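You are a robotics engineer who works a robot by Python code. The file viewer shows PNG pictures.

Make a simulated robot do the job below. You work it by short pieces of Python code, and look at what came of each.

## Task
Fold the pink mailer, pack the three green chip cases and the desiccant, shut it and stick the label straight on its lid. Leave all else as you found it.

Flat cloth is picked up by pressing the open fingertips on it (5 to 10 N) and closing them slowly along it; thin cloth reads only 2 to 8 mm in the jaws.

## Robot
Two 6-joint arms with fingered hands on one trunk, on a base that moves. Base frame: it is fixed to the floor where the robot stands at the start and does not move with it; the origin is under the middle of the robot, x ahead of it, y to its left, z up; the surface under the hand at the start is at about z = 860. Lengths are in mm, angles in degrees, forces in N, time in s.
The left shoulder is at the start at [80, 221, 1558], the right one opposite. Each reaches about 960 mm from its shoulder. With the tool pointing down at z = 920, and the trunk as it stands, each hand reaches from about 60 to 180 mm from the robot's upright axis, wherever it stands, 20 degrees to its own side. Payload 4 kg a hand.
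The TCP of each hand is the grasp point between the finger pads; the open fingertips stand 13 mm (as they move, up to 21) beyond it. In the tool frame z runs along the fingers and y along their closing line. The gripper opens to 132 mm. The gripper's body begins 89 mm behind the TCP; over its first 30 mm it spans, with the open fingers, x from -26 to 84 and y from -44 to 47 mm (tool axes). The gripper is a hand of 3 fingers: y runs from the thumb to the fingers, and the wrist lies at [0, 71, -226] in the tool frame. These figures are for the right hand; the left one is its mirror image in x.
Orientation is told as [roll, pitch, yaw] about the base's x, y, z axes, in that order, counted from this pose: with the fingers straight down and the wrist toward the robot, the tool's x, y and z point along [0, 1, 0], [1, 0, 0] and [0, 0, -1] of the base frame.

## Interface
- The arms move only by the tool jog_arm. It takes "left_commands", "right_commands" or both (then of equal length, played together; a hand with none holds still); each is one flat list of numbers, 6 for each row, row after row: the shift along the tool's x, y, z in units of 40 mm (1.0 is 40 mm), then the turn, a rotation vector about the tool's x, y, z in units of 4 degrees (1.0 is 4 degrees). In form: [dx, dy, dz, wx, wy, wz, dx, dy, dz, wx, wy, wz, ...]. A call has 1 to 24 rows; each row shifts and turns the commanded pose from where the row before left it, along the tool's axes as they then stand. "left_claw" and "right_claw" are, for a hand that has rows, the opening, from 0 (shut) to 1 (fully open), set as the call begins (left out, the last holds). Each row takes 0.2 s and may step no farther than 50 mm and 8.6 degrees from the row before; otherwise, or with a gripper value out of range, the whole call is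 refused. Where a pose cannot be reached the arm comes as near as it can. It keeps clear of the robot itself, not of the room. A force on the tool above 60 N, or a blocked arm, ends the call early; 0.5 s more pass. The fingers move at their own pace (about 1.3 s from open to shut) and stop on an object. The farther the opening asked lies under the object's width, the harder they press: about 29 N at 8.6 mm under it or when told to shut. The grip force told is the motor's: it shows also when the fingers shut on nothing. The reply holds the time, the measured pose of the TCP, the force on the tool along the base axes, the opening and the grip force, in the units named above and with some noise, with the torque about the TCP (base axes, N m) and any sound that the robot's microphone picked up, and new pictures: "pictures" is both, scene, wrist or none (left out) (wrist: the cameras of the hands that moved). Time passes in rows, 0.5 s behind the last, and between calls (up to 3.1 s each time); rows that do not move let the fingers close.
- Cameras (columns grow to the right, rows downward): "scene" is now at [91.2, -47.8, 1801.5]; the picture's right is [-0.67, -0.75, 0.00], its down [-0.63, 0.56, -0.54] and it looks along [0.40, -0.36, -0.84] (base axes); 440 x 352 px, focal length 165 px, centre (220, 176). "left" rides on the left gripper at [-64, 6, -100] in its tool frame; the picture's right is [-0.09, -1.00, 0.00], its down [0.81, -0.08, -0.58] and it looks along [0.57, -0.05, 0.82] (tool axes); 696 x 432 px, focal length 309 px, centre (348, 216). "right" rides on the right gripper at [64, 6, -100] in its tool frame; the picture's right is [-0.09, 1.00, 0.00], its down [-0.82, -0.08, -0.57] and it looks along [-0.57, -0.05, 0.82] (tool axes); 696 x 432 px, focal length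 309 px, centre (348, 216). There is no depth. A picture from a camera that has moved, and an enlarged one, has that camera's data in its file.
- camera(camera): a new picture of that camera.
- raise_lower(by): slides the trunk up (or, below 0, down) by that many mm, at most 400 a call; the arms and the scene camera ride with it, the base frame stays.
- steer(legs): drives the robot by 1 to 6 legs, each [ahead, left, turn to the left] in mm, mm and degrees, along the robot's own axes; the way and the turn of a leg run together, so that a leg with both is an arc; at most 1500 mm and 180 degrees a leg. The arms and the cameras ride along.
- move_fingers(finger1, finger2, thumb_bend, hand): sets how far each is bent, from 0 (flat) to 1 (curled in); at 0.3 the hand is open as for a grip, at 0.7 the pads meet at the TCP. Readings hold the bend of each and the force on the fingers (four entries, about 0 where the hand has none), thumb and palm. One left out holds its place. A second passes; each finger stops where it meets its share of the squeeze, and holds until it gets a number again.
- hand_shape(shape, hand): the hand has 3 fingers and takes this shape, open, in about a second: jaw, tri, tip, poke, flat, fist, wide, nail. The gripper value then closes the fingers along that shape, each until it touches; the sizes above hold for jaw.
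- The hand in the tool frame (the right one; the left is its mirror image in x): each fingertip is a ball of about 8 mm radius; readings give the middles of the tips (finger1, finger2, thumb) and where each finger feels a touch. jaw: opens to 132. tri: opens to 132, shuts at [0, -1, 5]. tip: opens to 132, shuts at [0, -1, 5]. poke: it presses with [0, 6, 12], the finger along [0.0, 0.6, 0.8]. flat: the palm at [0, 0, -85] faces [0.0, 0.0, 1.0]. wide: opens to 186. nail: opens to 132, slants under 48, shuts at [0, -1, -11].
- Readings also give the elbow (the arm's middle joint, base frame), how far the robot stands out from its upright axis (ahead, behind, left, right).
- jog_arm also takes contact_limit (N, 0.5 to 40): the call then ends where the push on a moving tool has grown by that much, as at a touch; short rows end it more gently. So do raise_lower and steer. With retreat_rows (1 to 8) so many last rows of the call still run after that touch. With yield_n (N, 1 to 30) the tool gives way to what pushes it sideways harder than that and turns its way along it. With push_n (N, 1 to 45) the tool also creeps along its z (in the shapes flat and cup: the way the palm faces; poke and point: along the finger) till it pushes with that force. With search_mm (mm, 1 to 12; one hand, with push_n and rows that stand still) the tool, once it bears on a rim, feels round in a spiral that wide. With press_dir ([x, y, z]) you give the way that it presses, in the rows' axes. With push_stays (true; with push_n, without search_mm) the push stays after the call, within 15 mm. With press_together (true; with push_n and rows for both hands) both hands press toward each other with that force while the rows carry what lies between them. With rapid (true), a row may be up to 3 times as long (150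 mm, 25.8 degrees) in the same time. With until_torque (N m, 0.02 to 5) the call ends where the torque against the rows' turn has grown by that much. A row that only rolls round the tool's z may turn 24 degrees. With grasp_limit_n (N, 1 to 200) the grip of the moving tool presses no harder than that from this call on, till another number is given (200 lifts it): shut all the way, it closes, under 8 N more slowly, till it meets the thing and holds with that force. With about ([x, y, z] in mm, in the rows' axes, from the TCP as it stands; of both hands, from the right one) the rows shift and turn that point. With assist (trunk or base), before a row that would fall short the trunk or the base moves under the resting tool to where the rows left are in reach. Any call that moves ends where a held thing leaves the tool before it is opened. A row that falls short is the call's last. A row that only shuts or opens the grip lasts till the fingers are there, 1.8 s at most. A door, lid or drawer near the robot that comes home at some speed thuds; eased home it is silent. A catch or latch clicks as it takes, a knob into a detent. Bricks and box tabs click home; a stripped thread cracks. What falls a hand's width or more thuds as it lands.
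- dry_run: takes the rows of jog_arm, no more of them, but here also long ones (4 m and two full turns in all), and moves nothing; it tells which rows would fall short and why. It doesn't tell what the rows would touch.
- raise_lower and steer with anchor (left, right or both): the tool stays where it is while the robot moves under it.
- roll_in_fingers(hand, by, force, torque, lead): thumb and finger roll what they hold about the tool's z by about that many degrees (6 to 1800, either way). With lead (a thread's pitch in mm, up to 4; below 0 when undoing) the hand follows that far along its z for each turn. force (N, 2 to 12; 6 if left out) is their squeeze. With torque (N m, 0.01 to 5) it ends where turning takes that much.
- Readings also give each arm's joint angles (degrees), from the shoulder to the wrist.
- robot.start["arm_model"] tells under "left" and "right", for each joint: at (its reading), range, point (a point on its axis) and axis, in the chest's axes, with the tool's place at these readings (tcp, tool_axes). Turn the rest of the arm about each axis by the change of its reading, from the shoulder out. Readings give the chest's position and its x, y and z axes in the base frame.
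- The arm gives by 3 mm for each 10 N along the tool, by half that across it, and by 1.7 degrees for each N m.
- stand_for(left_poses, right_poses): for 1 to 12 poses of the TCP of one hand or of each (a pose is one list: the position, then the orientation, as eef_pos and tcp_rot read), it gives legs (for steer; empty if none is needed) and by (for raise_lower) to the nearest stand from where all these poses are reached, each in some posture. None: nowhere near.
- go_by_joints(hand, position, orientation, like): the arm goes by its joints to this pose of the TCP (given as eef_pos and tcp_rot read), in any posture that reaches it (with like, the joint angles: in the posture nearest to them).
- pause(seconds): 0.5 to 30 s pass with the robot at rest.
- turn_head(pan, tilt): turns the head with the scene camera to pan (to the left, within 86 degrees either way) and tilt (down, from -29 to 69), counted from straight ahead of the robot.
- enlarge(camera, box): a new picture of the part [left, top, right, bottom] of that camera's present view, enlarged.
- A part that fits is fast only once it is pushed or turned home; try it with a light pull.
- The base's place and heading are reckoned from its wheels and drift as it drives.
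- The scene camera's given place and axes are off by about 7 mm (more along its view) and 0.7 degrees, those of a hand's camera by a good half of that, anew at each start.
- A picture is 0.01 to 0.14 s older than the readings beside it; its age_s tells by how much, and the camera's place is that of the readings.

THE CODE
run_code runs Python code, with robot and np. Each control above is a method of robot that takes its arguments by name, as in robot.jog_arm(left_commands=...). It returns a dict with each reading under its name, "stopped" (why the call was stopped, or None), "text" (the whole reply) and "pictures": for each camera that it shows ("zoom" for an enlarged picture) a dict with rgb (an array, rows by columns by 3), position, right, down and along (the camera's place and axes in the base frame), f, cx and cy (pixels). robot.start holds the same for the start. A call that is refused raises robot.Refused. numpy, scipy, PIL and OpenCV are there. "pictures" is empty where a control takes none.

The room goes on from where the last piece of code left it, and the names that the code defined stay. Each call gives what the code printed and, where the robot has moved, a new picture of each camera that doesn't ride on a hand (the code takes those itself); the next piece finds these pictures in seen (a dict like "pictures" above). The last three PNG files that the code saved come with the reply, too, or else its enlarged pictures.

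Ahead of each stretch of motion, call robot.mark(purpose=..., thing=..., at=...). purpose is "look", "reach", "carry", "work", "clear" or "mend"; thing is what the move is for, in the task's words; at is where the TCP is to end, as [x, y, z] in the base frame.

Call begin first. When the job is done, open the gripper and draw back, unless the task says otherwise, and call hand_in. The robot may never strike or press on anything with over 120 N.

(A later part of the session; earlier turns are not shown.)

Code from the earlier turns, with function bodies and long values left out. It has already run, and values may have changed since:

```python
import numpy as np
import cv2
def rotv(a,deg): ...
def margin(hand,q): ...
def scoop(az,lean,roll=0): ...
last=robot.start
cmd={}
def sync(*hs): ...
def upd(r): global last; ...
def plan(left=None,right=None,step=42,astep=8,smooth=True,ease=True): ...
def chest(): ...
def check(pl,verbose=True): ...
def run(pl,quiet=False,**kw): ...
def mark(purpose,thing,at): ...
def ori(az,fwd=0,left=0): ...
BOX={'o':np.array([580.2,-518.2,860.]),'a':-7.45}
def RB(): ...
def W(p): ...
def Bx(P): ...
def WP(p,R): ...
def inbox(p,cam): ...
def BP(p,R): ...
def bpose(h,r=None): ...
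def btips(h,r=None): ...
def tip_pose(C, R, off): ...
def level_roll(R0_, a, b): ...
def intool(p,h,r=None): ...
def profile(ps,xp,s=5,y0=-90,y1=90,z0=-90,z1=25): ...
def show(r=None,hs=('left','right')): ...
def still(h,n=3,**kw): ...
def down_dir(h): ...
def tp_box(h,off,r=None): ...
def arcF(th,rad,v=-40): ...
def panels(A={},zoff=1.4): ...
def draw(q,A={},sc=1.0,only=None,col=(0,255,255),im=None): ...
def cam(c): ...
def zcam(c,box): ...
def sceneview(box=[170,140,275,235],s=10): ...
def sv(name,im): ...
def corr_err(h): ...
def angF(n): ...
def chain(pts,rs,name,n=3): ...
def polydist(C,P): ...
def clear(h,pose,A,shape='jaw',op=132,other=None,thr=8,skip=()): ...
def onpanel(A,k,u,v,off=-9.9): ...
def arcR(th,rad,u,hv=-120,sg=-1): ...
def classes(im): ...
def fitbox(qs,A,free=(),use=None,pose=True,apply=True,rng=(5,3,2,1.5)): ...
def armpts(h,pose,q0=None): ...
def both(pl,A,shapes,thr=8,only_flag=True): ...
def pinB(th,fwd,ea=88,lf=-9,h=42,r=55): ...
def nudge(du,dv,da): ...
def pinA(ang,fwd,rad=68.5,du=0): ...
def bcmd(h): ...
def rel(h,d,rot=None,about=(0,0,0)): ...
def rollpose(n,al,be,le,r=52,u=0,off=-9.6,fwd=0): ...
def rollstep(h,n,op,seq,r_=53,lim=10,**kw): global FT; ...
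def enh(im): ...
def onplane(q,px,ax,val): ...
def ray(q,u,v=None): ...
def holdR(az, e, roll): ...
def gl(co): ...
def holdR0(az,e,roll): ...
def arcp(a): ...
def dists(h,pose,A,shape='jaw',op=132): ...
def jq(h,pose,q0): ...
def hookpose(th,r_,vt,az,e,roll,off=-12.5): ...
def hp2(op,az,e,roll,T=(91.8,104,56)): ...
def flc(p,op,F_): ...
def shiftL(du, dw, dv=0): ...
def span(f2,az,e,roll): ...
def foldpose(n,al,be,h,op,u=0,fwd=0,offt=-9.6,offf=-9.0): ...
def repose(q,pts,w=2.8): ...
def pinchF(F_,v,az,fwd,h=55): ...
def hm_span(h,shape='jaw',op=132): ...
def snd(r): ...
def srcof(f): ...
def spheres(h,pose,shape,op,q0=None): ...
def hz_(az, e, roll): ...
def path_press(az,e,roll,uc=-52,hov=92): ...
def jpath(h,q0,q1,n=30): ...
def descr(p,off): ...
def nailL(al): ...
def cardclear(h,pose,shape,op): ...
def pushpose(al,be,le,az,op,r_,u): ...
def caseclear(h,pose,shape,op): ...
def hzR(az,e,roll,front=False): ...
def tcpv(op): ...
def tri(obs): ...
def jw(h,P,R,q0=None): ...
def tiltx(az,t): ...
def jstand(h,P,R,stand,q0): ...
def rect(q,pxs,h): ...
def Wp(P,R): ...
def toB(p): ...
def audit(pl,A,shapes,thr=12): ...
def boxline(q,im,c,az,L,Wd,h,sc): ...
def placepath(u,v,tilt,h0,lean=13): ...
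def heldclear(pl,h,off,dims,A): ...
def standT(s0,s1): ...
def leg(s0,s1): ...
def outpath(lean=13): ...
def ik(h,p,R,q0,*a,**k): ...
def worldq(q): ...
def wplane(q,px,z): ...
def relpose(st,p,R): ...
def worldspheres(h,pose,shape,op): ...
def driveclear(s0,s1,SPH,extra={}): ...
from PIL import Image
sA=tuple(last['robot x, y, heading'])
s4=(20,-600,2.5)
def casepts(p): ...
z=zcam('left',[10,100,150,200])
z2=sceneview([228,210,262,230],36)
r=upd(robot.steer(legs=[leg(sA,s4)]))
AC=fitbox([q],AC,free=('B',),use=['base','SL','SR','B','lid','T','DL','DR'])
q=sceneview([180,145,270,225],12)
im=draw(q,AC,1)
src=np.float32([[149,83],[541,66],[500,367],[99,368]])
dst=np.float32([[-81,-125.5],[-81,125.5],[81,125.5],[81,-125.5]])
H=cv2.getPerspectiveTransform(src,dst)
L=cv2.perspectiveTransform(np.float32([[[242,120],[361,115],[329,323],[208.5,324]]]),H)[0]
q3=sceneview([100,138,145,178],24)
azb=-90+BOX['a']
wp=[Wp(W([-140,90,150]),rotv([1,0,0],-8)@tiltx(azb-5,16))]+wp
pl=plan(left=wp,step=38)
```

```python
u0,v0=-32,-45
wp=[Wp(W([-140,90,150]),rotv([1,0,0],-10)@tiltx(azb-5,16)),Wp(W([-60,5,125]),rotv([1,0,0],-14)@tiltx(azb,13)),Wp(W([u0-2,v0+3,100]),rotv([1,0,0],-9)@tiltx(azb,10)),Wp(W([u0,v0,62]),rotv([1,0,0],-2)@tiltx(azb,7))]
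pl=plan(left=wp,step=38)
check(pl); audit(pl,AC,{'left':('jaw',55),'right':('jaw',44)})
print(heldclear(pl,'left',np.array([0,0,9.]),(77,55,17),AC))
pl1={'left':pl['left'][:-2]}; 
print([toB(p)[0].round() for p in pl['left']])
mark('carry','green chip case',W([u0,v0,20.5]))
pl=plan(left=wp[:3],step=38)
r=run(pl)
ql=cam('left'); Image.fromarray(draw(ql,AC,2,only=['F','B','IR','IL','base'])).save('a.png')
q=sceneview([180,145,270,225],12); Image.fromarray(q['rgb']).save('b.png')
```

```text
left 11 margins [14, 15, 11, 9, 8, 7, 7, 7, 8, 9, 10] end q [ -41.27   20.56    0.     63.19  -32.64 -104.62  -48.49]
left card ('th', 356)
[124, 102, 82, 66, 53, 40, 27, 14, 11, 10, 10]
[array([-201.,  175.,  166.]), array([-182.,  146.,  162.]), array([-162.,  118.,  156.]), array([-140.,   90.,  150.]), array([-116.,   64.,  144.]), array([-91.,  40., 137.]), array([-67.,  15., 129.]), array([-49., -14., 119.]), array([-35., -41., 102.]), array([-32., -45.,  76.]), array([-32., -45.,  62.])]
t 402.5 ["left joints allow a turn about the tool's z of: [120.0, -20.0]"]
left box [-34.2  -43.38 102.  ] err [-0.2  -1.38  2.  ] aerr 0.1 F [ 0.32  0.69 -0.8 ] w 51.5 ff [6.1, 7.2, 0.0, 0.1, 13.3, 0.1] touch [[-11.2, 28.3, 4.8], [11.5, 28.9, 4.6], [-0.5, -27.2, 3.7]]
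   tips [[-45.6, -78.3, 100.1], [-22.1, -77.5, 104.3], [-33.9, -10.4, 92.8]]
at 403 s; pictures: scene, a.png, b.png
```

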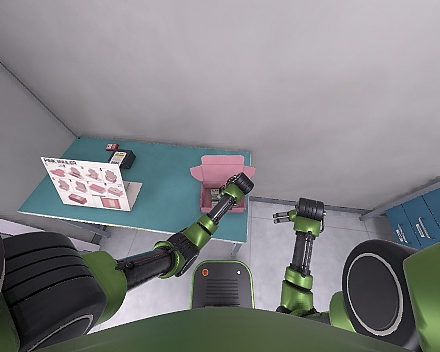

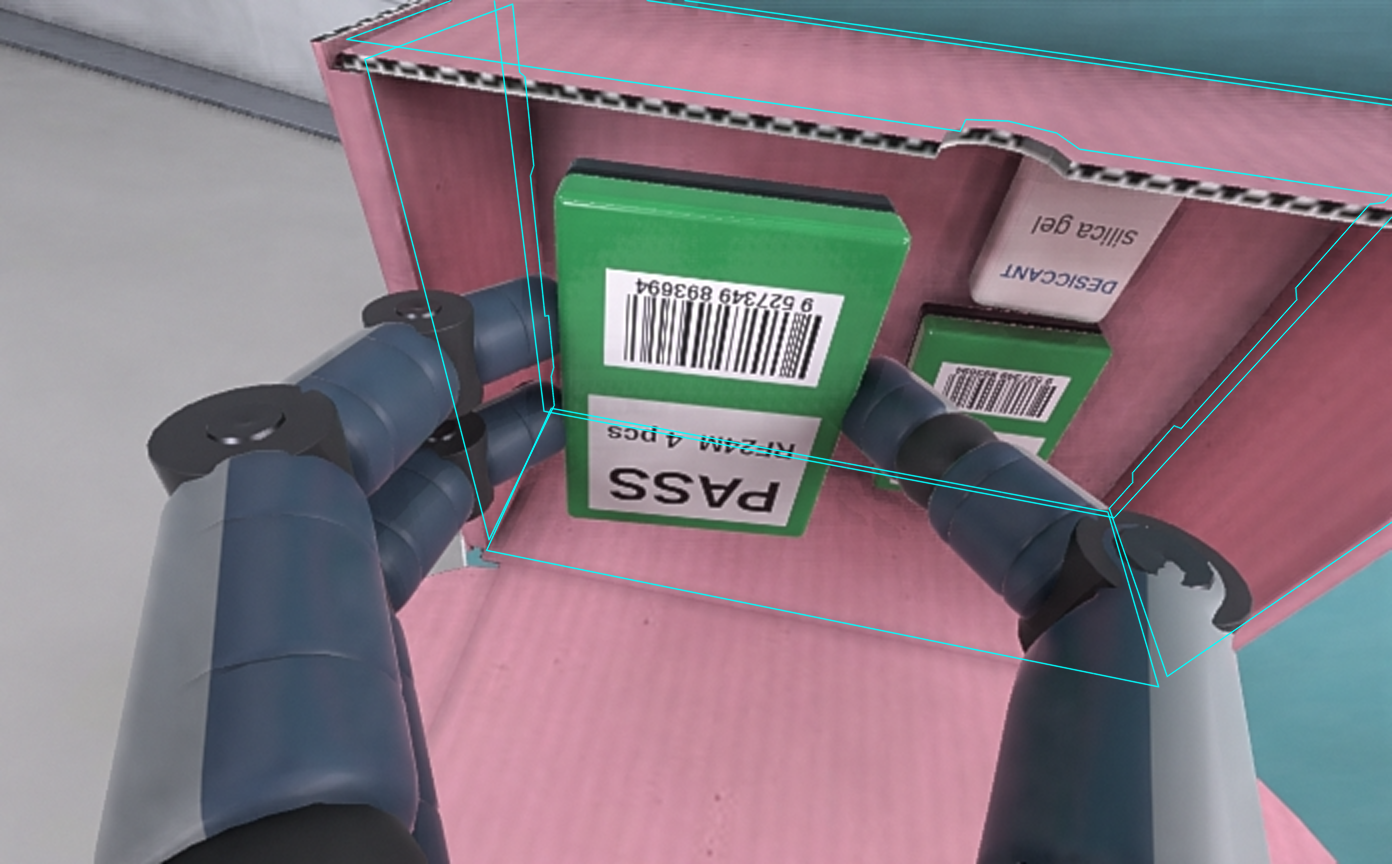

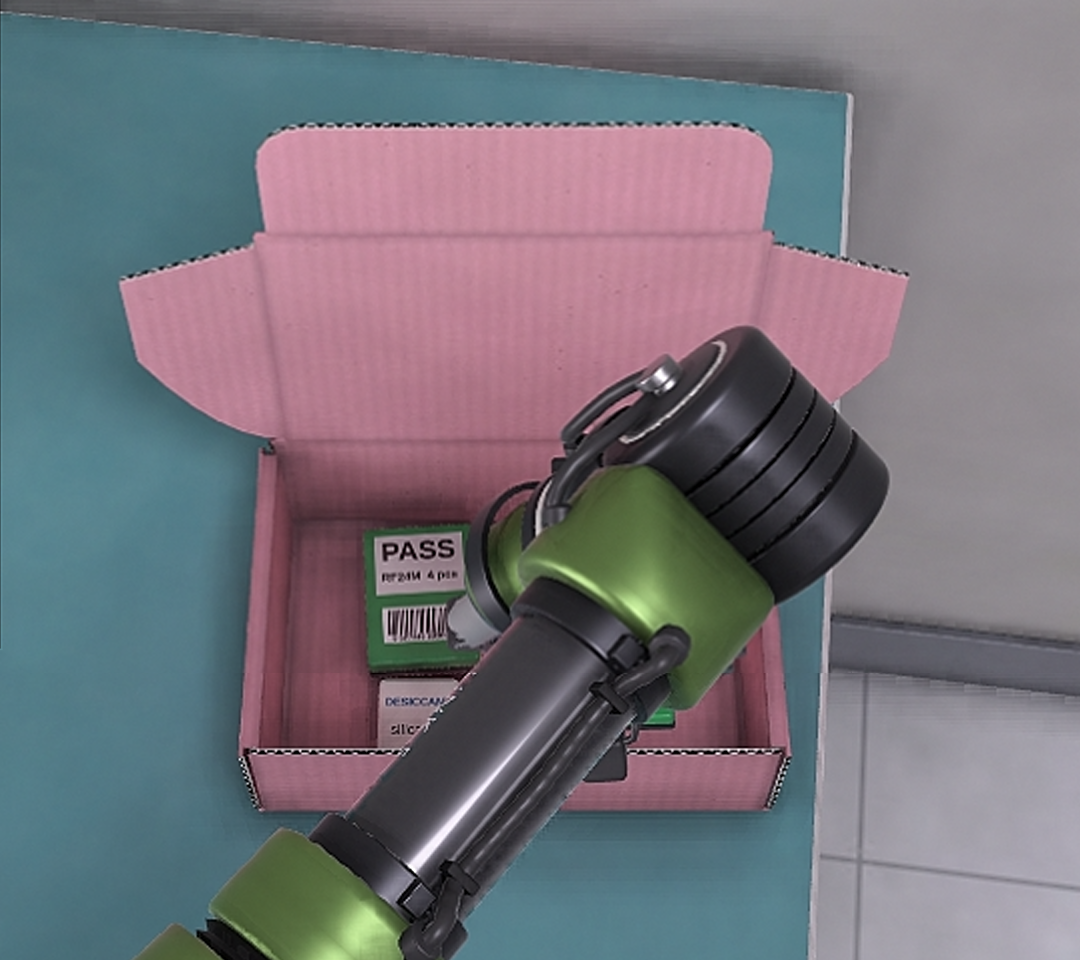

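```python
Rp_=tiltx(azb,7)
pl=plan(left=[Wp(W([u0,v0,62]),rotv([1,0,0],-2)@Rp_),Wp(W([u0,v0,30]),Rp_)],step=25)
check(pl)
r=run(pl)
pl={'left':[Wp(W([u0,v0,z]),Rp_) for z in (25,21,18,15.5)]}
r=run(pl,contact_limit=3)
ql=cam('left'); Image.fromarray(draw(ql,AC,2,only=['F','B','IR','IL','base'])).save('a.png')
```

```text
left 5 margins [8, 9, 11, 13, 14] end q [ -41.78   22.93    0.     53.79  -33.18 -100.09  -44.59]
t 404.0 ["left joints allow a turn about the tool's z of: [120.0, -230.0]"]
left box [-31.43 -47.66  30.2 ] err [ 0.57 -2.66  0.2 ] aerr 0.3 F [0.11 0.4  0.4 ] w 51.5 ff [6.0, 7.3, 0.0, 0.0, 13.3, 0.0] touch [[-10.7, 28.0, 4.7], [11.5, 28.3, 5.0], [0.8, -28.1, 3.7]]
   tips [[-43.0, -81.9, 23.2], [-19.4, -81.7, 26.4], [-31.5, -13.6, 26.5]]
STOP stopped in row 4 (left hand): the force on the tool changed by as much as was asked; the commanded pose now lies on the row's line, as far along as the tool got
t 405.5 ["left joints allow a turn about the tool's z of: [120.0, -230.0]", "stopped in row 4 (left hand): the force on the tool changed by as much as was asked; the commanded pose now lies on the row's line, as far along as the tool got"]
left box [-30.46 -48.89  19.5 ] err [0. 0. 0.] aerr 0.0 F [ 0.19 -0.41 -0.4 ] w 51.5 ff [6.4, 7.8, 0.0, 0.0, 14.1, 0.0] touch [[-11.9, 28.1, 4.8], [11.8, 28.7, 5.2], [-0.1, -27.5, 4.0]]
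   tips [[-41.4, -82.1, 12.9], [-18.4, -82.9, 15.8], [-30.5, -14.9, 15.6]]
at 405 s; pictures: scene, a.png
```

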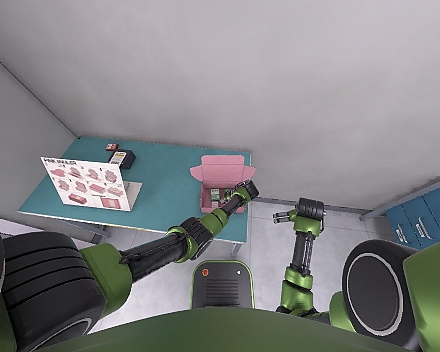

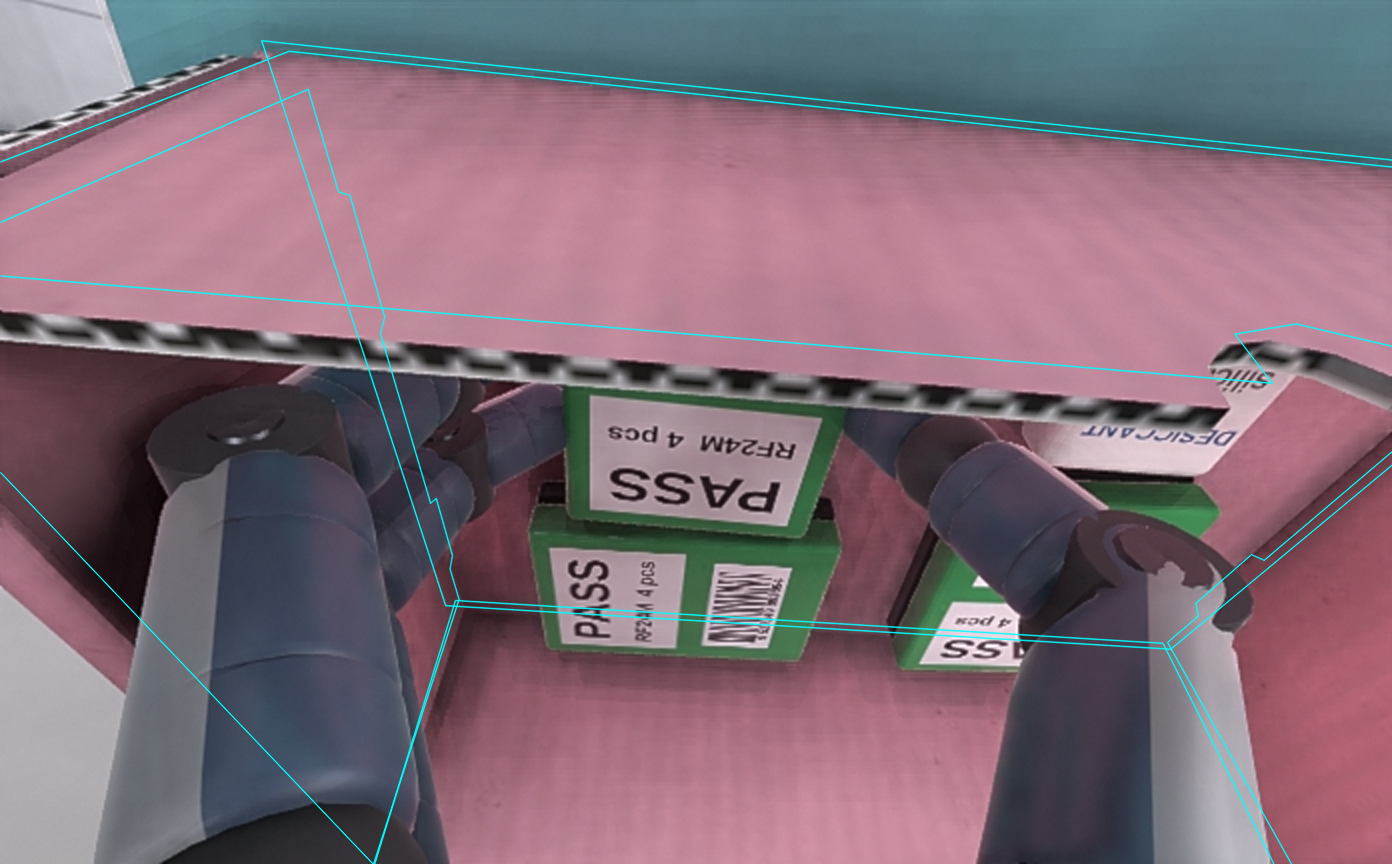

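```python
for k,P in panels(AC,zoff=0)[0].items():
    if k in('lid','T','DL','B','F','IL','SL','PL') or k.startswith('sp'): print(k,P.round(1).tolist())
print(robot.start['arm_model']['left']['range'],robot.start['arm_model']['right']['range'])
```

```text
F [[-79.5, -121.0, 1.3], [-80.8, -121.0, 74.3], [-80.8, -10.0, 74.3], [-80.6, -8.0, 66.8], [-80.6, 0.0, 63.8], [-80.6, 8.0, 66.8], [-80.8, 10.0, 74.3], [-80.8, 121.0, 74.3], [-79.5, 121.0, 1.3]]
B [[79.5, -121.0, 1.3], [86.6, -121.0, 73.5], [86.6, 121.0, 73.5], [79.5, 121.0, 1.3]]
lid [[86.6, -112.0, 73.5], [101.6, -112.0, 227.2], [101.6, 112.0, 227.2], [86.6, 112.0, 73.5]]
T [[101.6, -107.0, 227.2], [106.6, -107.0, 277.5], [107.7, -101.0, 289.4], [108.3, -88.0, 294.9], [108.3, 88.0, 294.9], [107.7, 101.0, 289.4], [106.6, 107.0, 277.5], [101.6, 107.0, 227.2]]
DL [[86.9, 112.0, 76.4], [87.4, 130.0, 81.4], [88.3, 143.0, 91.4], [90.3, 158.0, 111.3], [93.3, 176.0, 142.1], [98.9, 176.0, 198.9], [101.0, 112.0, 220.7]]
SL [[-80.5, 124.0, 1.3], [-80.5, 124.0, 74.3], [80.5, 124.0, 74.3], [80.5, 124.0, 1.3]]
PL [[-76.5, 124.0, 74.3], [-76.5, 117.0, 74.3], [76.5, 117.0, 74.3], [76.5, 124.0, 74.3]]
IL [[-76.5, 117.0, 74.3], [-73.5, 117.0, 3.8], [-57.0, 117.0, 3.8], [-55.0, 117.0, 0.3], [-29.0, 117.0, 0.3], [-27.0, 117.0, 3.8], [27.0, 117.0, 3.8], [29.0, 117.0, 0.3], [55.0, 117.0, 0.3], [57.0, 117.0, 3.8], [73.5, 117.0, 3.8], [76.5, 117.0, 74.3]]
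[[-107.0, 107.0], [-66.0, 124.0], [0.0, 0.0], [2.0, 147.0], [-164.0, 164.0], [-115.0, 115.0], [-172.0, 172.0]] [[-107.0, 107.0], [-66.0, 124.0], [0.0, 0.0], [2.0, 147.0], [-164.0, 164.0], [-115.0, 115.0], [-172.0, 172.0]]
at 405 s; pictures: none, as the robot has not moved
```

```python
def lidA(phi,th=0,dl=0,dr=None,B=None):
    A=dict(AC); 
    if B is not None: A['B']=B
    A['lid']=180-A['B']-phi; A['T']=th; A['DL']=dl; A['DR']=dl if dr is None else dr; return A
PH0=180-AC['B']
def tuckpose(th,r=46,lean=None,v=8,phi=PH0,back=0):
    A=lidA(phi,th); C=onpanel(A,'T',306.5+r,v,0); l=90-(phi-th) if lean is None else lean
    R=scoop(0,l); return tip_pose(C,R,[0,-.5,4.5+back])
def flappose(h,phi,dl,g=55,s=120,r=32,dh=None,back=0,dy=0):
    sg=1 if h=='left' else -1; n='DL' if sg>0 else 'DR'
    A=lidA(phi,0,dl); C=onpanel(A,n,152+s,sg*(112+r),0)
    M=panels(lidA(phi,0,dl if dh is None else dh))[1][n][:3,:3]
    sh=M@[1,0,0]; d=M@[0,sg,0]; m=M@[0,0,-1]
    z=-d*np.cos(np.radians(g))-sh*np.sin(np.radians(g)); R=np.stack([np.cross(m,z),m,z],1)
    return tip_pose(C,R,[0,-.5+dy,4.5+back])
def qs_(h,poses,q0):
    out=[]
    for p in poses:
        q0,e=jq(h,p,q0); out.append((int(margin(h,q0)) if e<1e-2 else -99,q0.round().astype(int).tolist()))
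    return out
q0=[-20,20,0,70,0,-60,0]
for l in (-5,10,20,30,45): print('tuck lean',l,qs_('left',[tuckpose(0,lean=l,back=45),tuckpose(0,lean=l)],q0))
print(qs_('left',[tuckpose(t) for t in (35,60,90,112)],q0))
for h in ('left','right'):
    sg=1 if h=='left' else -1
    for g in (35,45,55):
        print(h,g)
        for o in qs_(h,[flappose(h,PH0,0,g,back=40),flappose(h,PH0,0,g),flappose(h,PH0,0,g,dh=30),flappose(h,PH0,50,g),flappose(h,PH0,95,g),flappose(h,65,95,g),flappose(h,35,92,g),flappose(h,35,92,g,back=60)],[0,20,0,70,0,-60,0]): print('   ',o)
```

```text
tuck lean -5 [(-27, [-18, 55, 0, 46, 22, -142, 31]), (-21, [-18, 53, 0, 41, 19, -136, 27])]
tuck lean 10 [(-27, [-21, 42, 0, 74, 17, -142, 32]), (-20, [-20, 41, 0, 67, 15, -136, 28])]
tuck lean 20 [(-23, [-22, 35, 0, 86, 12, -139, 30]), (-16, [-22, 34, 0, 79, 10, -132, 27])]
tuck lean 30 [(-18, [-24, 28, 0, 96, 6, -133, 28]), (-10, [-23, 28, 0, 89, 5, -126, 26])]
tuck lean 45 [(-5, [-28, 17, 0, 107, -3, -120, 27]), (1, [-26, 19, 0, 99, -2, -114, 25])]
[(-12, [-25, 25, 0, 93, 6, -128, 28]), (12, [-31, 8, 0, 108, -7, -103, 29]), (44, [-38, -6, 0, 103, -29, -63, 44]), (60, [-40, -5, 0, 84, -67, -40, 80])]
left 35
    (-99, [13, 45, 0, 33, 39, -136, -20])
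    (-99, [10, 47, 0, 23, 38, -129, -23])
    (-2, [13, 24, 0, 65, 61, -118, 15])
    (13, [12, 8, 0, 89, 65, -102, 32])
    (38, [-10, -8, 0, 108, 37, -51, 76])
    (44, [-15, -21, 0, 95, 113, -22, -19])
    (10, [-14, -5, 0, 45, 153, -71, -84])
    (3, [-20, -8, 0, 40, 160, -75, -91])
left 45
    (-17, [10, 48, 0, 30, 34, -132, -15])
    (-9, [8, 50, 0, 21, 33, -125, -18])
    (-5, [11, 25, 0, 67, 56, -120, 23])
    (8, [9, 11, 0, 89, 59, -106, 42])
    (38, [-9, -4, 0, 108, 34, -63, 85])
    (44, [-14, -22, 0, 102, 77, -23, 24])
    (14, [-14, -14, 0, 63, 150, -55, -72])
    (4, [-22, -19, 0, 64, 159, -56, -80])
left 55
    (-21, [7, 45, 0, 42, 30, -136, -6])
    (-14, [5, 45, 0, 36, 29, -130, -8])
    (-7, [8, 28, 0, 68, 50, -123, 30])
    (4, [6, 15, 0, 88, 54, -111, 50])
    (40, [-8, 2, 0, 106, 34, -74, 93])
    (39, [-12, -21, 0, 108, 54, -33, 53])
    (22, [-14, -19, 0, 76, 141, -41, -57])
    (10, [-22, -26, 0, 80, 153, -40, -67])
right 35
    (-99, [13, 45, 0, 34, 38, -136, -20])
    (-99, [10, 42, 0, 34, 40, -133, -19])
    (-2, [13, 24, 0, 64, 61, -118, 15])
    (12, [12, 8, 0, 89, 64, -102, 32])
    (38, [-10, -8, 0, 108, 37, -51, 75])
    (44, [-15, -21, 0, 95, 112, -23, -18])
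    (11, [-13, -5, 0, 45, 152, -71, -84])
    (4, [-19, -8, 0, 41, 159, -75, -90])
right 45
    (-17, [10, 49, 0, 30, 33, -132, -15])
    (-9, [8, 51, 0, 20, 32, -124, -18])
    (-5, [11, 26, 0, 67, 56, -120, 23])
    (8, [9, 11, 0, 89, 59, -106, 42])
    (38, [-9, -3, 0, 108, 34, -63, 85])
    (44, [-14, -22, 0, 102, 76, -24, 24])
    (15, [-14, -14, 0, 63, 149, -55, -72])
    (6, [-21, -19, 0, 64, 158, -56, -80])
right 55
    (-21, [7, 45, 0, 42, 30, -136, -6])
    (-14, [5, 46, 0, 35, 29, -130, -8])
    (-7, [8, 28, 0, 67, 50, -123, 29])
    (4, [6, 15, 0, 88, 54, -111, 50])
    (40, [-8, 2, 0, 106, 34, -74, 92])
    (39, [-12, -20, 0, 108, 54, -33, 53])
    (23, [-14, -19, 0, 76, 140, -41, -56])
    (12, [-21, -26, 0, 80, 152, -41, -66])
at 405 s; pictures: none, as the robot has not moved
```

```python
for l in (52,58,64): print('tuck lean',l,qs_('left',[tuckpose(0,r=42,lean=l,back=55),tuckpose(0,r=42,lean=l),tuckpose(45,r=42,lean=l+4)],q0))
for l in (52,58):
    for op in (56,64,72):
        for b in (50,30,15,0): print(l,op,b,clear('left',tuckpose(0,r=42,lean=l,back=b),AC,'jaw',op,thr=16))
h='left'
for g in (20,30):
    for dh in (42,48,54):
        print(g,dh,qs_(h,[flappose(h,PH0,0,g,dh=dh,back=45),flappose(h,PH0,0,g,dh=dh),flappose(h,PH0,50,g,dh=dh+8)],[0,20,0,70,0,-60,0]),clear(h,flappose(h,PH0,0,g,dh=dh),lidA(PH0,57),'jaw',64,thr=20))
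```

```text
tuck lean 52 [(1, [-30, 12, 0, 112, -6, -114, 27]), (9, [-28, 15, 0, 102, -6, -106, 26]), (13, [-31, 8, 0, 107, -8, -101, 28])]
tuck lean 58 [(8, [-32, 8, 0, 114, -10, -106, 28]), (15, [-29, 12, 0, 103, -9, -99, 27]), (20, [-32, 5, 0, 108, -11, -94, 29])]
tuck lean 64 [(16, [-34, 4, 0, 115, -13, -98, 30]), (23, [-30, 9, 0, 104, -12, -92, 28]), (28, [-33, 2, 0, 108, -15, -87, 31])]
52 56 50 []
52 56 30 ['T-f1tip 13']
52 56 15 ['T-f2tip 6']
52 56 0 ['lid-thtip 13', 'T-f2 9']
52 64 50 []
52 64 30 ['T-f1tip 16']
52 64 15 ['T-f2tip 10']
52 64 0 ['lid-thtip 14', 'T-thtip 12']
52 72 50 []
52 72 30 []
52 72 15 ['T-f2tip 14']
52 72 0 ['lid-thtip 15', 'T-thtip 14']
58 56 50 []
58 56 30 ['T-f1tip 14']
58 56 15 ['T-f2tip 5']
58 56 0 ['lid-thtip 9', 'T-thtip 7']
58 64 50 []
58 64 30 []
58 64 15 ['T-f2tip 9']
58 64 0 ['lid-thtip 9', 'T-thtip 8']
58 72 50 []
58 72 30 []
58 72 15 ['T-f2tip 13']
58 72 0 ['lid-thtip 10', 'T-thtip 10']
20 42 [(3, [21, 11, 0, 78, 74, -111, 12]), (9, [16, 15, 0, 71, 73, -106, 9]), (17, [15, 5, 0, 84, 74, -97, 16])] ['DL-f2 14']
20 48 [(9, [21, 7, 0, 84, 74, -105, 16]), (15, [16, 11, 0, 76, 74, -100, 13]), (24, [14, 1, 0, 88, 74, -91, 18])] ['lid-thtip 17', 'DL-f2 11']
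20 54 [(16, [19, 3, 0, 89, 74, -99, 19]), (21, [15, 7, 0, 81, 74, -93, 16]), (31, [12, -2, 0, 92, 73, -84, 21])] ['lid-thtip 14', 'DL-f2 8']
30 42 [(1, [19, 13, 0, 83, 68, -113, 23]), (7, [14, 16, 0, 75, 67, -108, 20]), (14, [13, 7, 0, 88, 68, -100, 27])] ['DL-f2 14']
30 48 [(7, [18, 9, 0, 88, 68, -108, 27]), (12, [14, 12, 0, 80, 67, -102, 24]), (20, [12, 3, 0, 92, 67, -94, 30])] ['lid-thtip 17', 'DL-f2 11']
30 54 [(13, [17, 5, 0, 94, 68, -102, 31]), (18, [13, 9, 0, 85, 67, -96, 28]), (27, [10, 0, 0, 96, 66, -87, 34])] ['lid-thtip 14', 'DL-f2 8']
at 405 s; pictures: none, as the robot has not moved
```

```python
P,R=bcmd('left')
for op in (60,64,70): print(op,clear('left',(P,R),AC,'jaw',op,thr=12))
wl=[WP(P+[0,0,8],R),WP(P+[-2,4,48],rotv([1,0,0],-3)@R),WP(P+[-12,18,90],rotv([1,0,0],-11)@tiltx(-88,12)),
    WP([-35,-10,175],ori(-58,28,6)),WP([-5,4,262],ori(-22,50,4)),WP(tuckpose(0,r=42,lean=60,back=55)[0]+[0,0,6],scoop(0,60))]
GF,DH=28,48
pr=flappose('right',PH0,0,GF,dh=DH+4,back=55); pr=(pr[0]+[0,-12,0],pr[1])
Pr,Rr=bcmd('right'); print(Pr,pr[0])
from scipy.spatial.transform import Rotation as Rot
def mid(a,b,t,dp=(0,0,0)): 
    return (a[0]*(1-t)+b[0]*t+np.array(dp,float),Rot.from_rotvec(Rot.from_matrix(b[1]@a[1].T).as_rotvec()*t).as_matrix()@a[1])
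wr=[WP(*mid((Pr,Rr),pr,.5,(0,-15,0))),WP(*pr)]
pl=plan(left=wl,right=wr,step=40,astep=8.3)
check(pl); both(pl,AC,{'left':('jaw',64),'right':('jaw',64)},thr=12)
print([toB(p)[0].round().tolist() for p in pl['left']])
```

```text
60 ['base-f1tip 3', 'PR-f2 12', 'IR-f1 9']
64 ['base-f1tip 3', 'FR-f1 12', 'PR-f2 11', 'IR-f1 9']
70 ['base-f1tip 3', 'FR-f1 11', 'PR-f2 10', 'IR-f1 8']
[-166.48 -272.99  159.5 ] [  60.1  -188.74  224.69]
left 19 margins [13, 9, 7, 4, 0, -2, -5, -9, -9, -9, -8, -7, -5, -3, -1, 1, 5, 8, 10] end q [ -32.73    6.75    0.    114.9   -10.92 -104.41   28.57]
right 19 margins [20, 13, 7, 1, -2, -7, -10, -13, -15, -16, -16, -15, -13, -11, -7, -3, 1, 6, 8] end q [  20.31    5.92    0.     92.21   69.44 -106.15   27.33]
0 {'left': ['PR-f1 11', 'IR-f1 11'], 'right': []} L-R arm f2 101
[[-31.0, -49.0, 38.0], [-33.0, -44.0, 71.0], [-41.0, -34.0, 101.0], [-42.0, -27.0, 121.0], [-41.0, -22.0, 136.0], [-39.0, -17.0, 149.0], [-37.0, -14.0, 161.0], [-35.0, -10.0, 174.0], [-33.0, -7.0, 188.0], [-29.0, -5.0, 203.0], [-25.0, -2.0, 218.0], [-20.0, -0.0, 232.0], [-14.0, 2.0, 246.0], [-7.0, 4.0, 259.0], [2.0, 5.0, 271.0], [15.0, 6.0, 282.0], [32.0, 7.0, 293.0], [47.0, 8.0, 301.0], [54.0, 8.0, 305.0]]
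at 405 s; pictures: none, as the robot has not moved
```

```python
def jblend(h,pa,pb,qa0,n=14,bump=None):
    qa,e1=jq(h,pa,qa0); qb,e2=jq(h,pb,qa); J=jpath(h,qa,qb,n)
    c,Ax=chest(); out=[]
    for i,p in enumerate(J):
        t=(i+1)/n; out.append((p[0]+(0 if bump is None else np.array(bump,float)*np.sin(np.pi*t)),p[1]))
    out[-1]=pb
    return out,qb
pa=(P+[-14,20,92],rotv([1,0,0],-13)@tiltx(-86,16))
pb=(tuckpose(0,r=42,lean=60,back=55)[0]+[0,0,6],scoop(0,60))
JL,qb=jblend('left',pa,pb,last['left_joint angles'],8,bump=(-15,0,10))
wl=[WP(P+[0,0,8],R),WP(P+[-2,4,48],rotv([1,0,0],-3)@R),WP(*pa)]+[WP(*p) for p in JL]
JR,qr=jblend('right',(Pr,Rr),pr,last['right_joint angles'],10,bump=(0,-10,0))
wr=[WP(*p) for p in JR]
pl=plan(left=wl,right=wr,step=40,astep=8.3)
check(pl); both(pl,AC,{'left':('jaw',64),'right':('jaw',64)},thr=14)
print([toB(p)[0].round().tolist() for p in pl['left']]);print([toB(p)[0].round().tolist() for p in pl['right']])
```

```text
left 21 margins [14, 10, 8, 8, 8, 7, 7, 7, 7, 7, 7, 7, 7, 7, 7, 8, 8, 9, 9, 10, 10] end q [ -32.73    6.75    0.    114.9   -10.92 -104.41   28.57]
right 21 margins [21, 22, 22, 21, 20, 19, 18, 17, 17, 16, 15, 14, 13, 12, 12, 11, 10, 10, 9, 8, 8] end q [  20.31    5.92    0.     92.21   69.44 -106.15   27.33]
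0 {'left': ['FR-f1 14', 'PR-f1 10', 'IR-f1 10'], 'right': []} L-R arm f2 95
[[-31.0, -49.0, 35.0], [-32.0, -46.0, 62.0], [-36.0, -40.0, 83.0], [-43.0, -31.0, 101.0], [-44.0, -29.0, 117.0], [-35.0, -33.0, 129.0], [-27.0, -35.0, 143.0], [-20.0, -36.0, 156.0], [-13.0, -37.0, 170.0], [-6.0, -36.0, 184.0], [1.0, -35.0, 198.0], [8.0, -33.0, 212.0], [14.0, -30.0, 225.0], [21.0, -26.0, 238.0], [27.0, -22.0, 250.0], [33.0, -17.0, 262.0], [39.0, -12.0, 273.0], [45.0, -6.0, 284.0], [49.0, 0.0, 294.0], [53.0, 5.0, 302.0], [54.0, 8.0, 305.0]]
[[-156.0, -266.0, 160.0], [-138.0, -254.0, 160.0], [-120.0, -244.0, 161.0], [-103.0, -235.0, 164.0], [-86.0, -228.0, 168.0], [-69.0, -222.0, 173.0], [-54.0, -218.0, 177.0], [-39.0, -214.0, 182.0], [-25.0, -212.0, 187.0], [-12.0, -210.0, 192.0], [0.0, -209.0, 196.0], [11.0, -208.0, 199.0], [22.0, -207.0, 203.0], [31.0, -206.0, 206.0], [38.0, -205.0, 208.0], [45.0, -203.0, 211.0], [51.0, -201.0, 213.0], [55.0, -198.0, 216.0], [58.0, -194.0, 220.0], [60.0, -191.0, 223.0], [60.0, -189.0, 225.0]]
at 405 s; pictures: none, as the robot has not moved
```

```python
pt0=tuckpose(0,r=42,lean=55)
wl2=wl[:-1]+[WP(tuckpose(0,r=42,lean=59,back=45)[0]+[0,0,6],scoop(0,59)),WP(tuckpose(0,r=42,lean=56,back=16)[0]+[0,0,4],scoop(0,56)),WP(*pt0)]
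pl=plan(left=wl2,right=wr,step=40,astep=8.3)
check(pl); both(pl,AC,{'left':('jaw',68),'right':('jaw',64)},thr=12)
N=len(pl['left']); print(N)
pA={h:[cmd[h]]*1+pl[h][:4] for h in pl}; pB={h:pl[h][4:] for h in pl}
mark('clear','green chip case',pA['left'][-1][0])
r=run(pA,left_claw=68/132,right_claw=64/132,quiet=True); print(r['stopped'])
if not r['stopped']:
    mark('reach','pink mailer (tuck flap)',pB['left'][-1][0])
    r=run(pB)
q=sceneview([180,135,270,225],12); Image.fromarray(draw(q,AC,1,only=['lid','T','DL','DR','F'])).save('b.png')
ql=cam('left'); Image.fromarray(draw(ql,AC,2,only=['lid','T','DL','DR','F'])).save('a.png')
qr_=cam('right'); Image.fromarray(draw(qr_,AC,2,only=['lid','T','DL','DR','F'])).save('c.png')
```

```text
left 21 margins [14, 9, 8, 8, 8, 7, 7, 7, 7, 7, 7, 7, 7, 7, 8, 8, 9, 9, 10, 11, 12] end q [ -28.31   13.33    0.    102.58   -7.12 -102.59   26.1 ]
right 21 margins [21, 22, 22, 21, 20, 19, 18, 17, 17, 16, 15, 14, 13, 12, 12, 11, 10, 10, 9, 8, 8] end q [  20.31    5.92    0.     92.21   69.44 -106.15   27.33]
0 {'left': ['PR-f1 10', 'IR-f1 10'], 'right': []} L-R arm f2 96
20 {'left': ['lid-thtip 12', 'T-thtip 11'], 'right': []} L-R cam th 112
21
None
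t 412.7 ["left joints allow a turn about the tool's z of: [200.0, -130.0]", "right joints allow a turn about the tool's z of: [140.0, -200.0]"]
left box [100.15   9.3  273.4 ] err [-2.19  1.3   1.39] aerr 0.3 F [ 0.78 -0.62  2.3 ] w 67.3 ff [0.0, 0.0, 0.0, 0.0, 0.1, 0.1] touch None
   tips [[128.4, -3.3, 305.2], [127.8, 22.2, 305.4], [78.4, 10.3, 236.3]]
right box [  58.04 -189.42  224.8 ] err [-2.07 -0.68  0.11] aerr 0.2 F [ 0.15 -1.51  0.4 ] w 62.9 ff [0.0, 0.0, 0.0, 0.0, 0.1, 0.0] touch None
   tips [[91.7, -214.7, 229.9], [80.2, -221.8, 209.1], [35.1, -154.5, 225.2]]
at 413 s; pictures: scene, b.png, a.png, c.png
```

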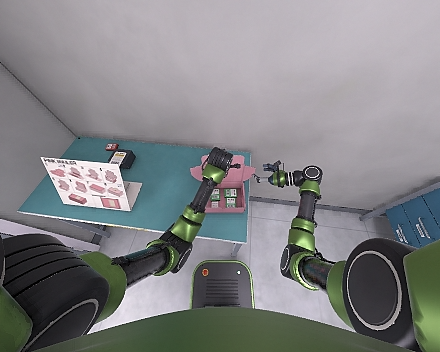

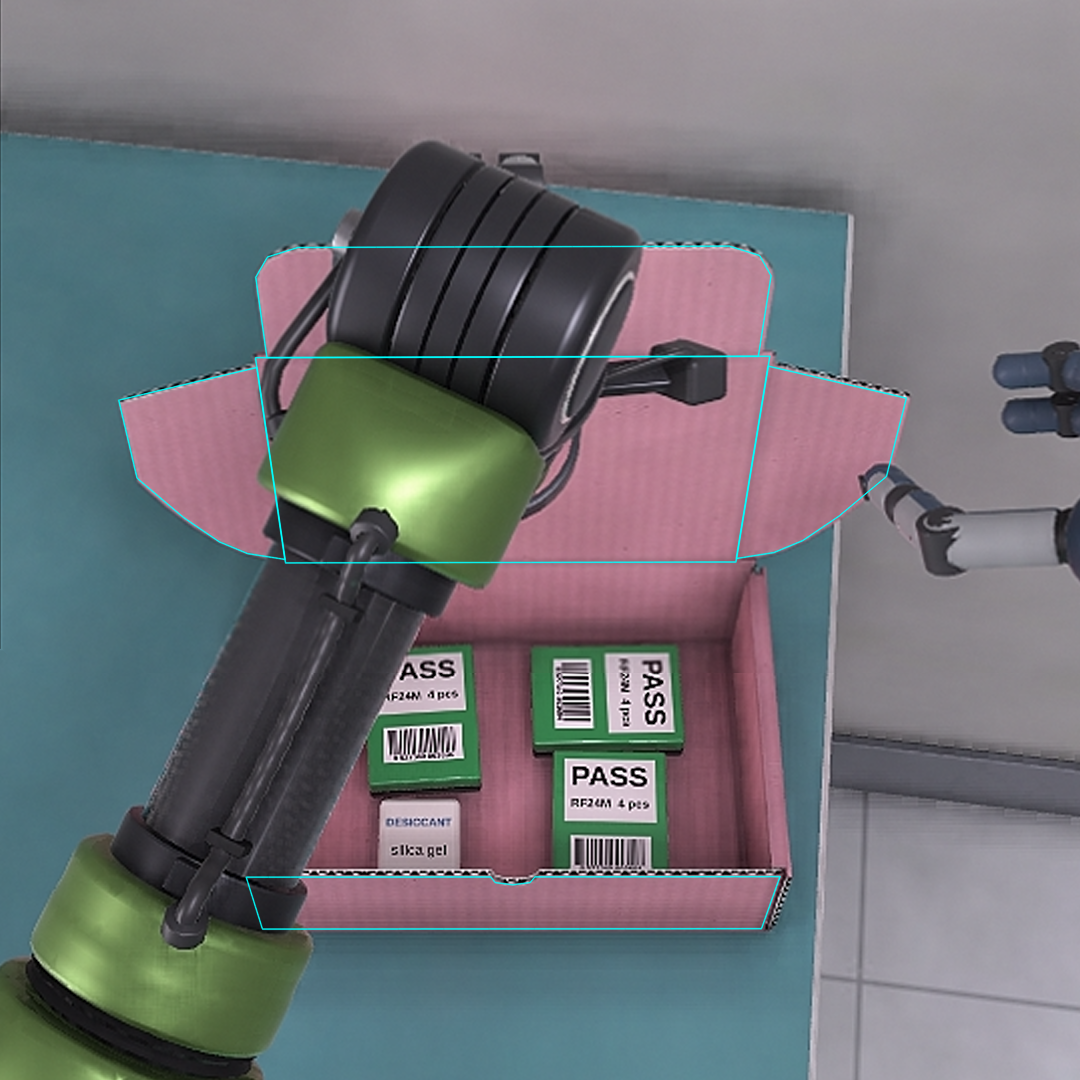

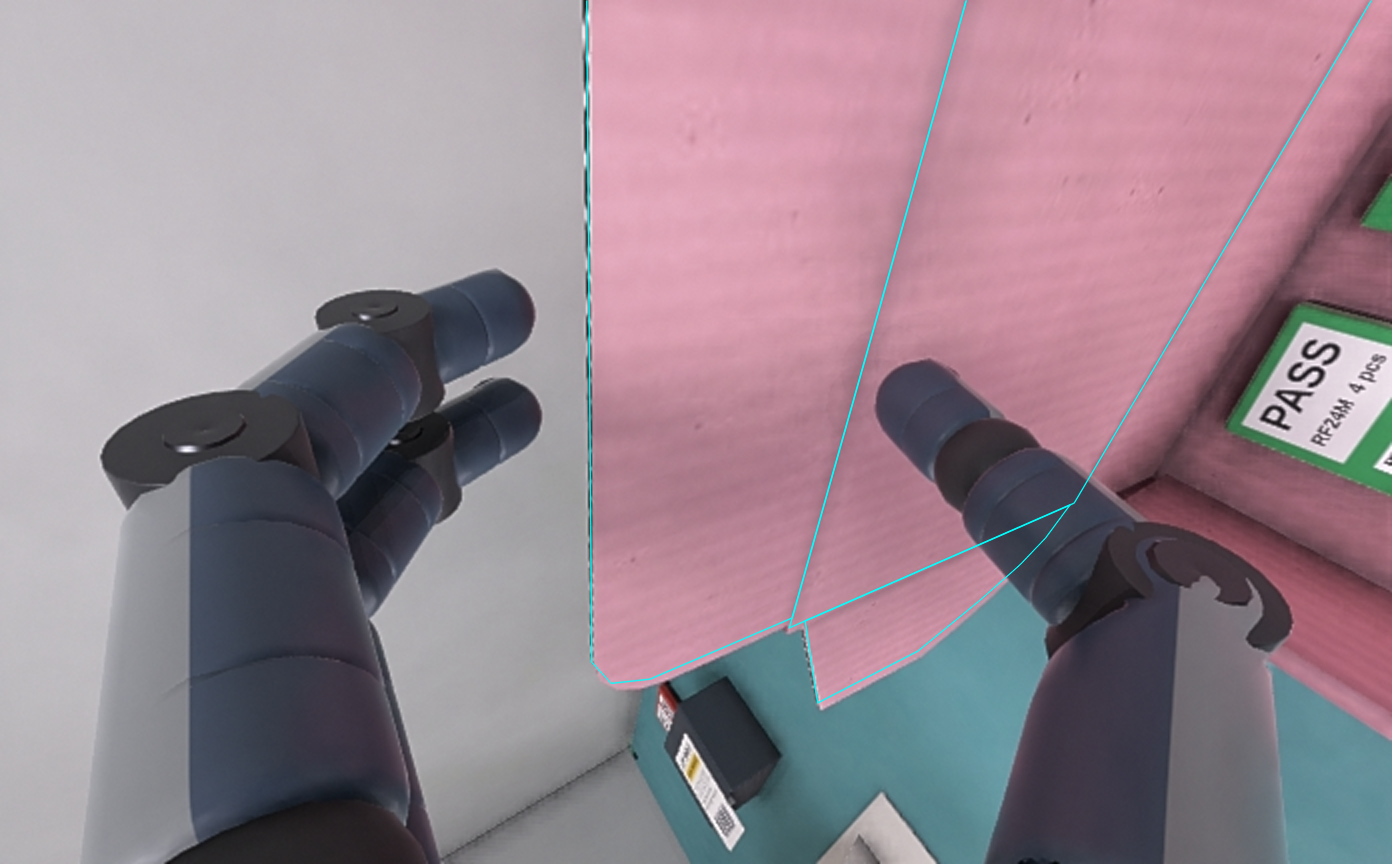

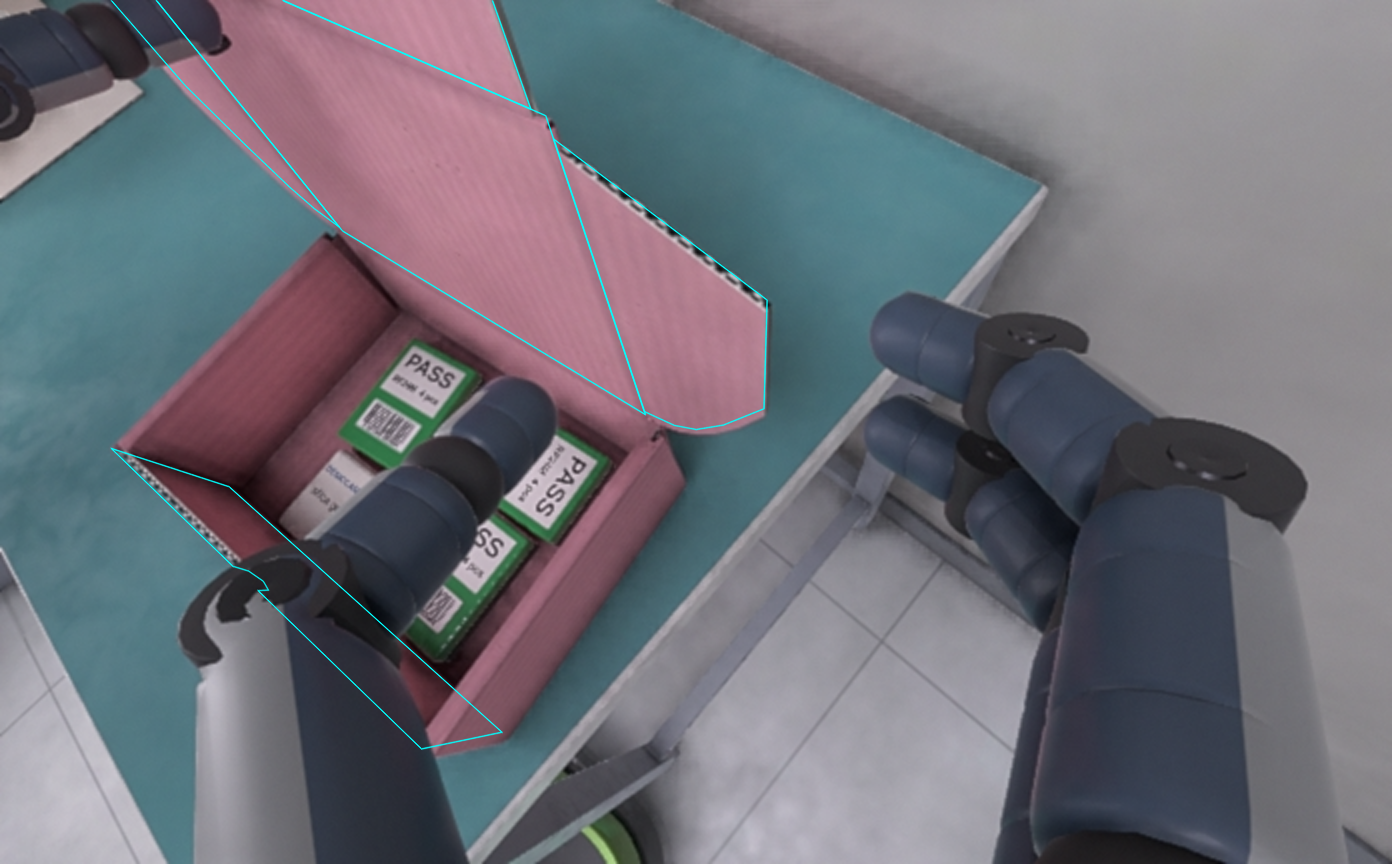

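```python
z=zcam('left',[300,325,450,432]); Image.fromarray(z['rgb']).save('c.png'); QLAB5=worldq(z)
p1=(pt0[0]+[0,0,-7],pt0[1])
pl={'left':[WP(*p1),WP(*tuckpose(24,r=39,lean=57)),WP(*tuckpose(45,r=41,lean=60)),WP(*tuckpose(55,r=42,lean=63)),WP(*tuckpose(58,r=42,lean=64))]}
check(pl)
mark('work','pink mailer (tuck flap)',WP(*tuckpose(112,r=42))[0])
r=run(pl,left_claw=0,grasp_limit_n=10)
A_=lidA(PH0,58)
ql=cam('left'); Image.fromarray(draw(ql,A_,2,only=['lid','T','DL','DR','F'])).save('a.png')
qr_=cam('right'); Image.fromarray(draw(qr_,A_,2,only=['lid','T','DL','DR','F'])).save('b.png')
```

```text
left 5 margins [13, 14, 18, 22, 23] end q [-33.02   3.32   0.   108.27 -12.75 -91.14  30.62]
t 414.4 ["left joints allow a turn about the tool's z of: [220.0, -120.0]"]
left box [ 62.73   9.33 254.6 ] err [-1.8   1.33 -0.66] aerr 0.1 F [-0.12 -0.6   1.4 ] w 40.4 ff [0.8, 0.6, 0.0, 0.0, 0.0, 0.0] touch [[-12.1, 38.4, -12.0], [12.0, 38.7, -11.1], None]
   tips [[82.2, -3.1, 282.8], [82.4, 20.8, 283.3], [55.4, 9.7, 232.2]]
at 415 s; pictures: scene, c.png, a.png, b.png
```

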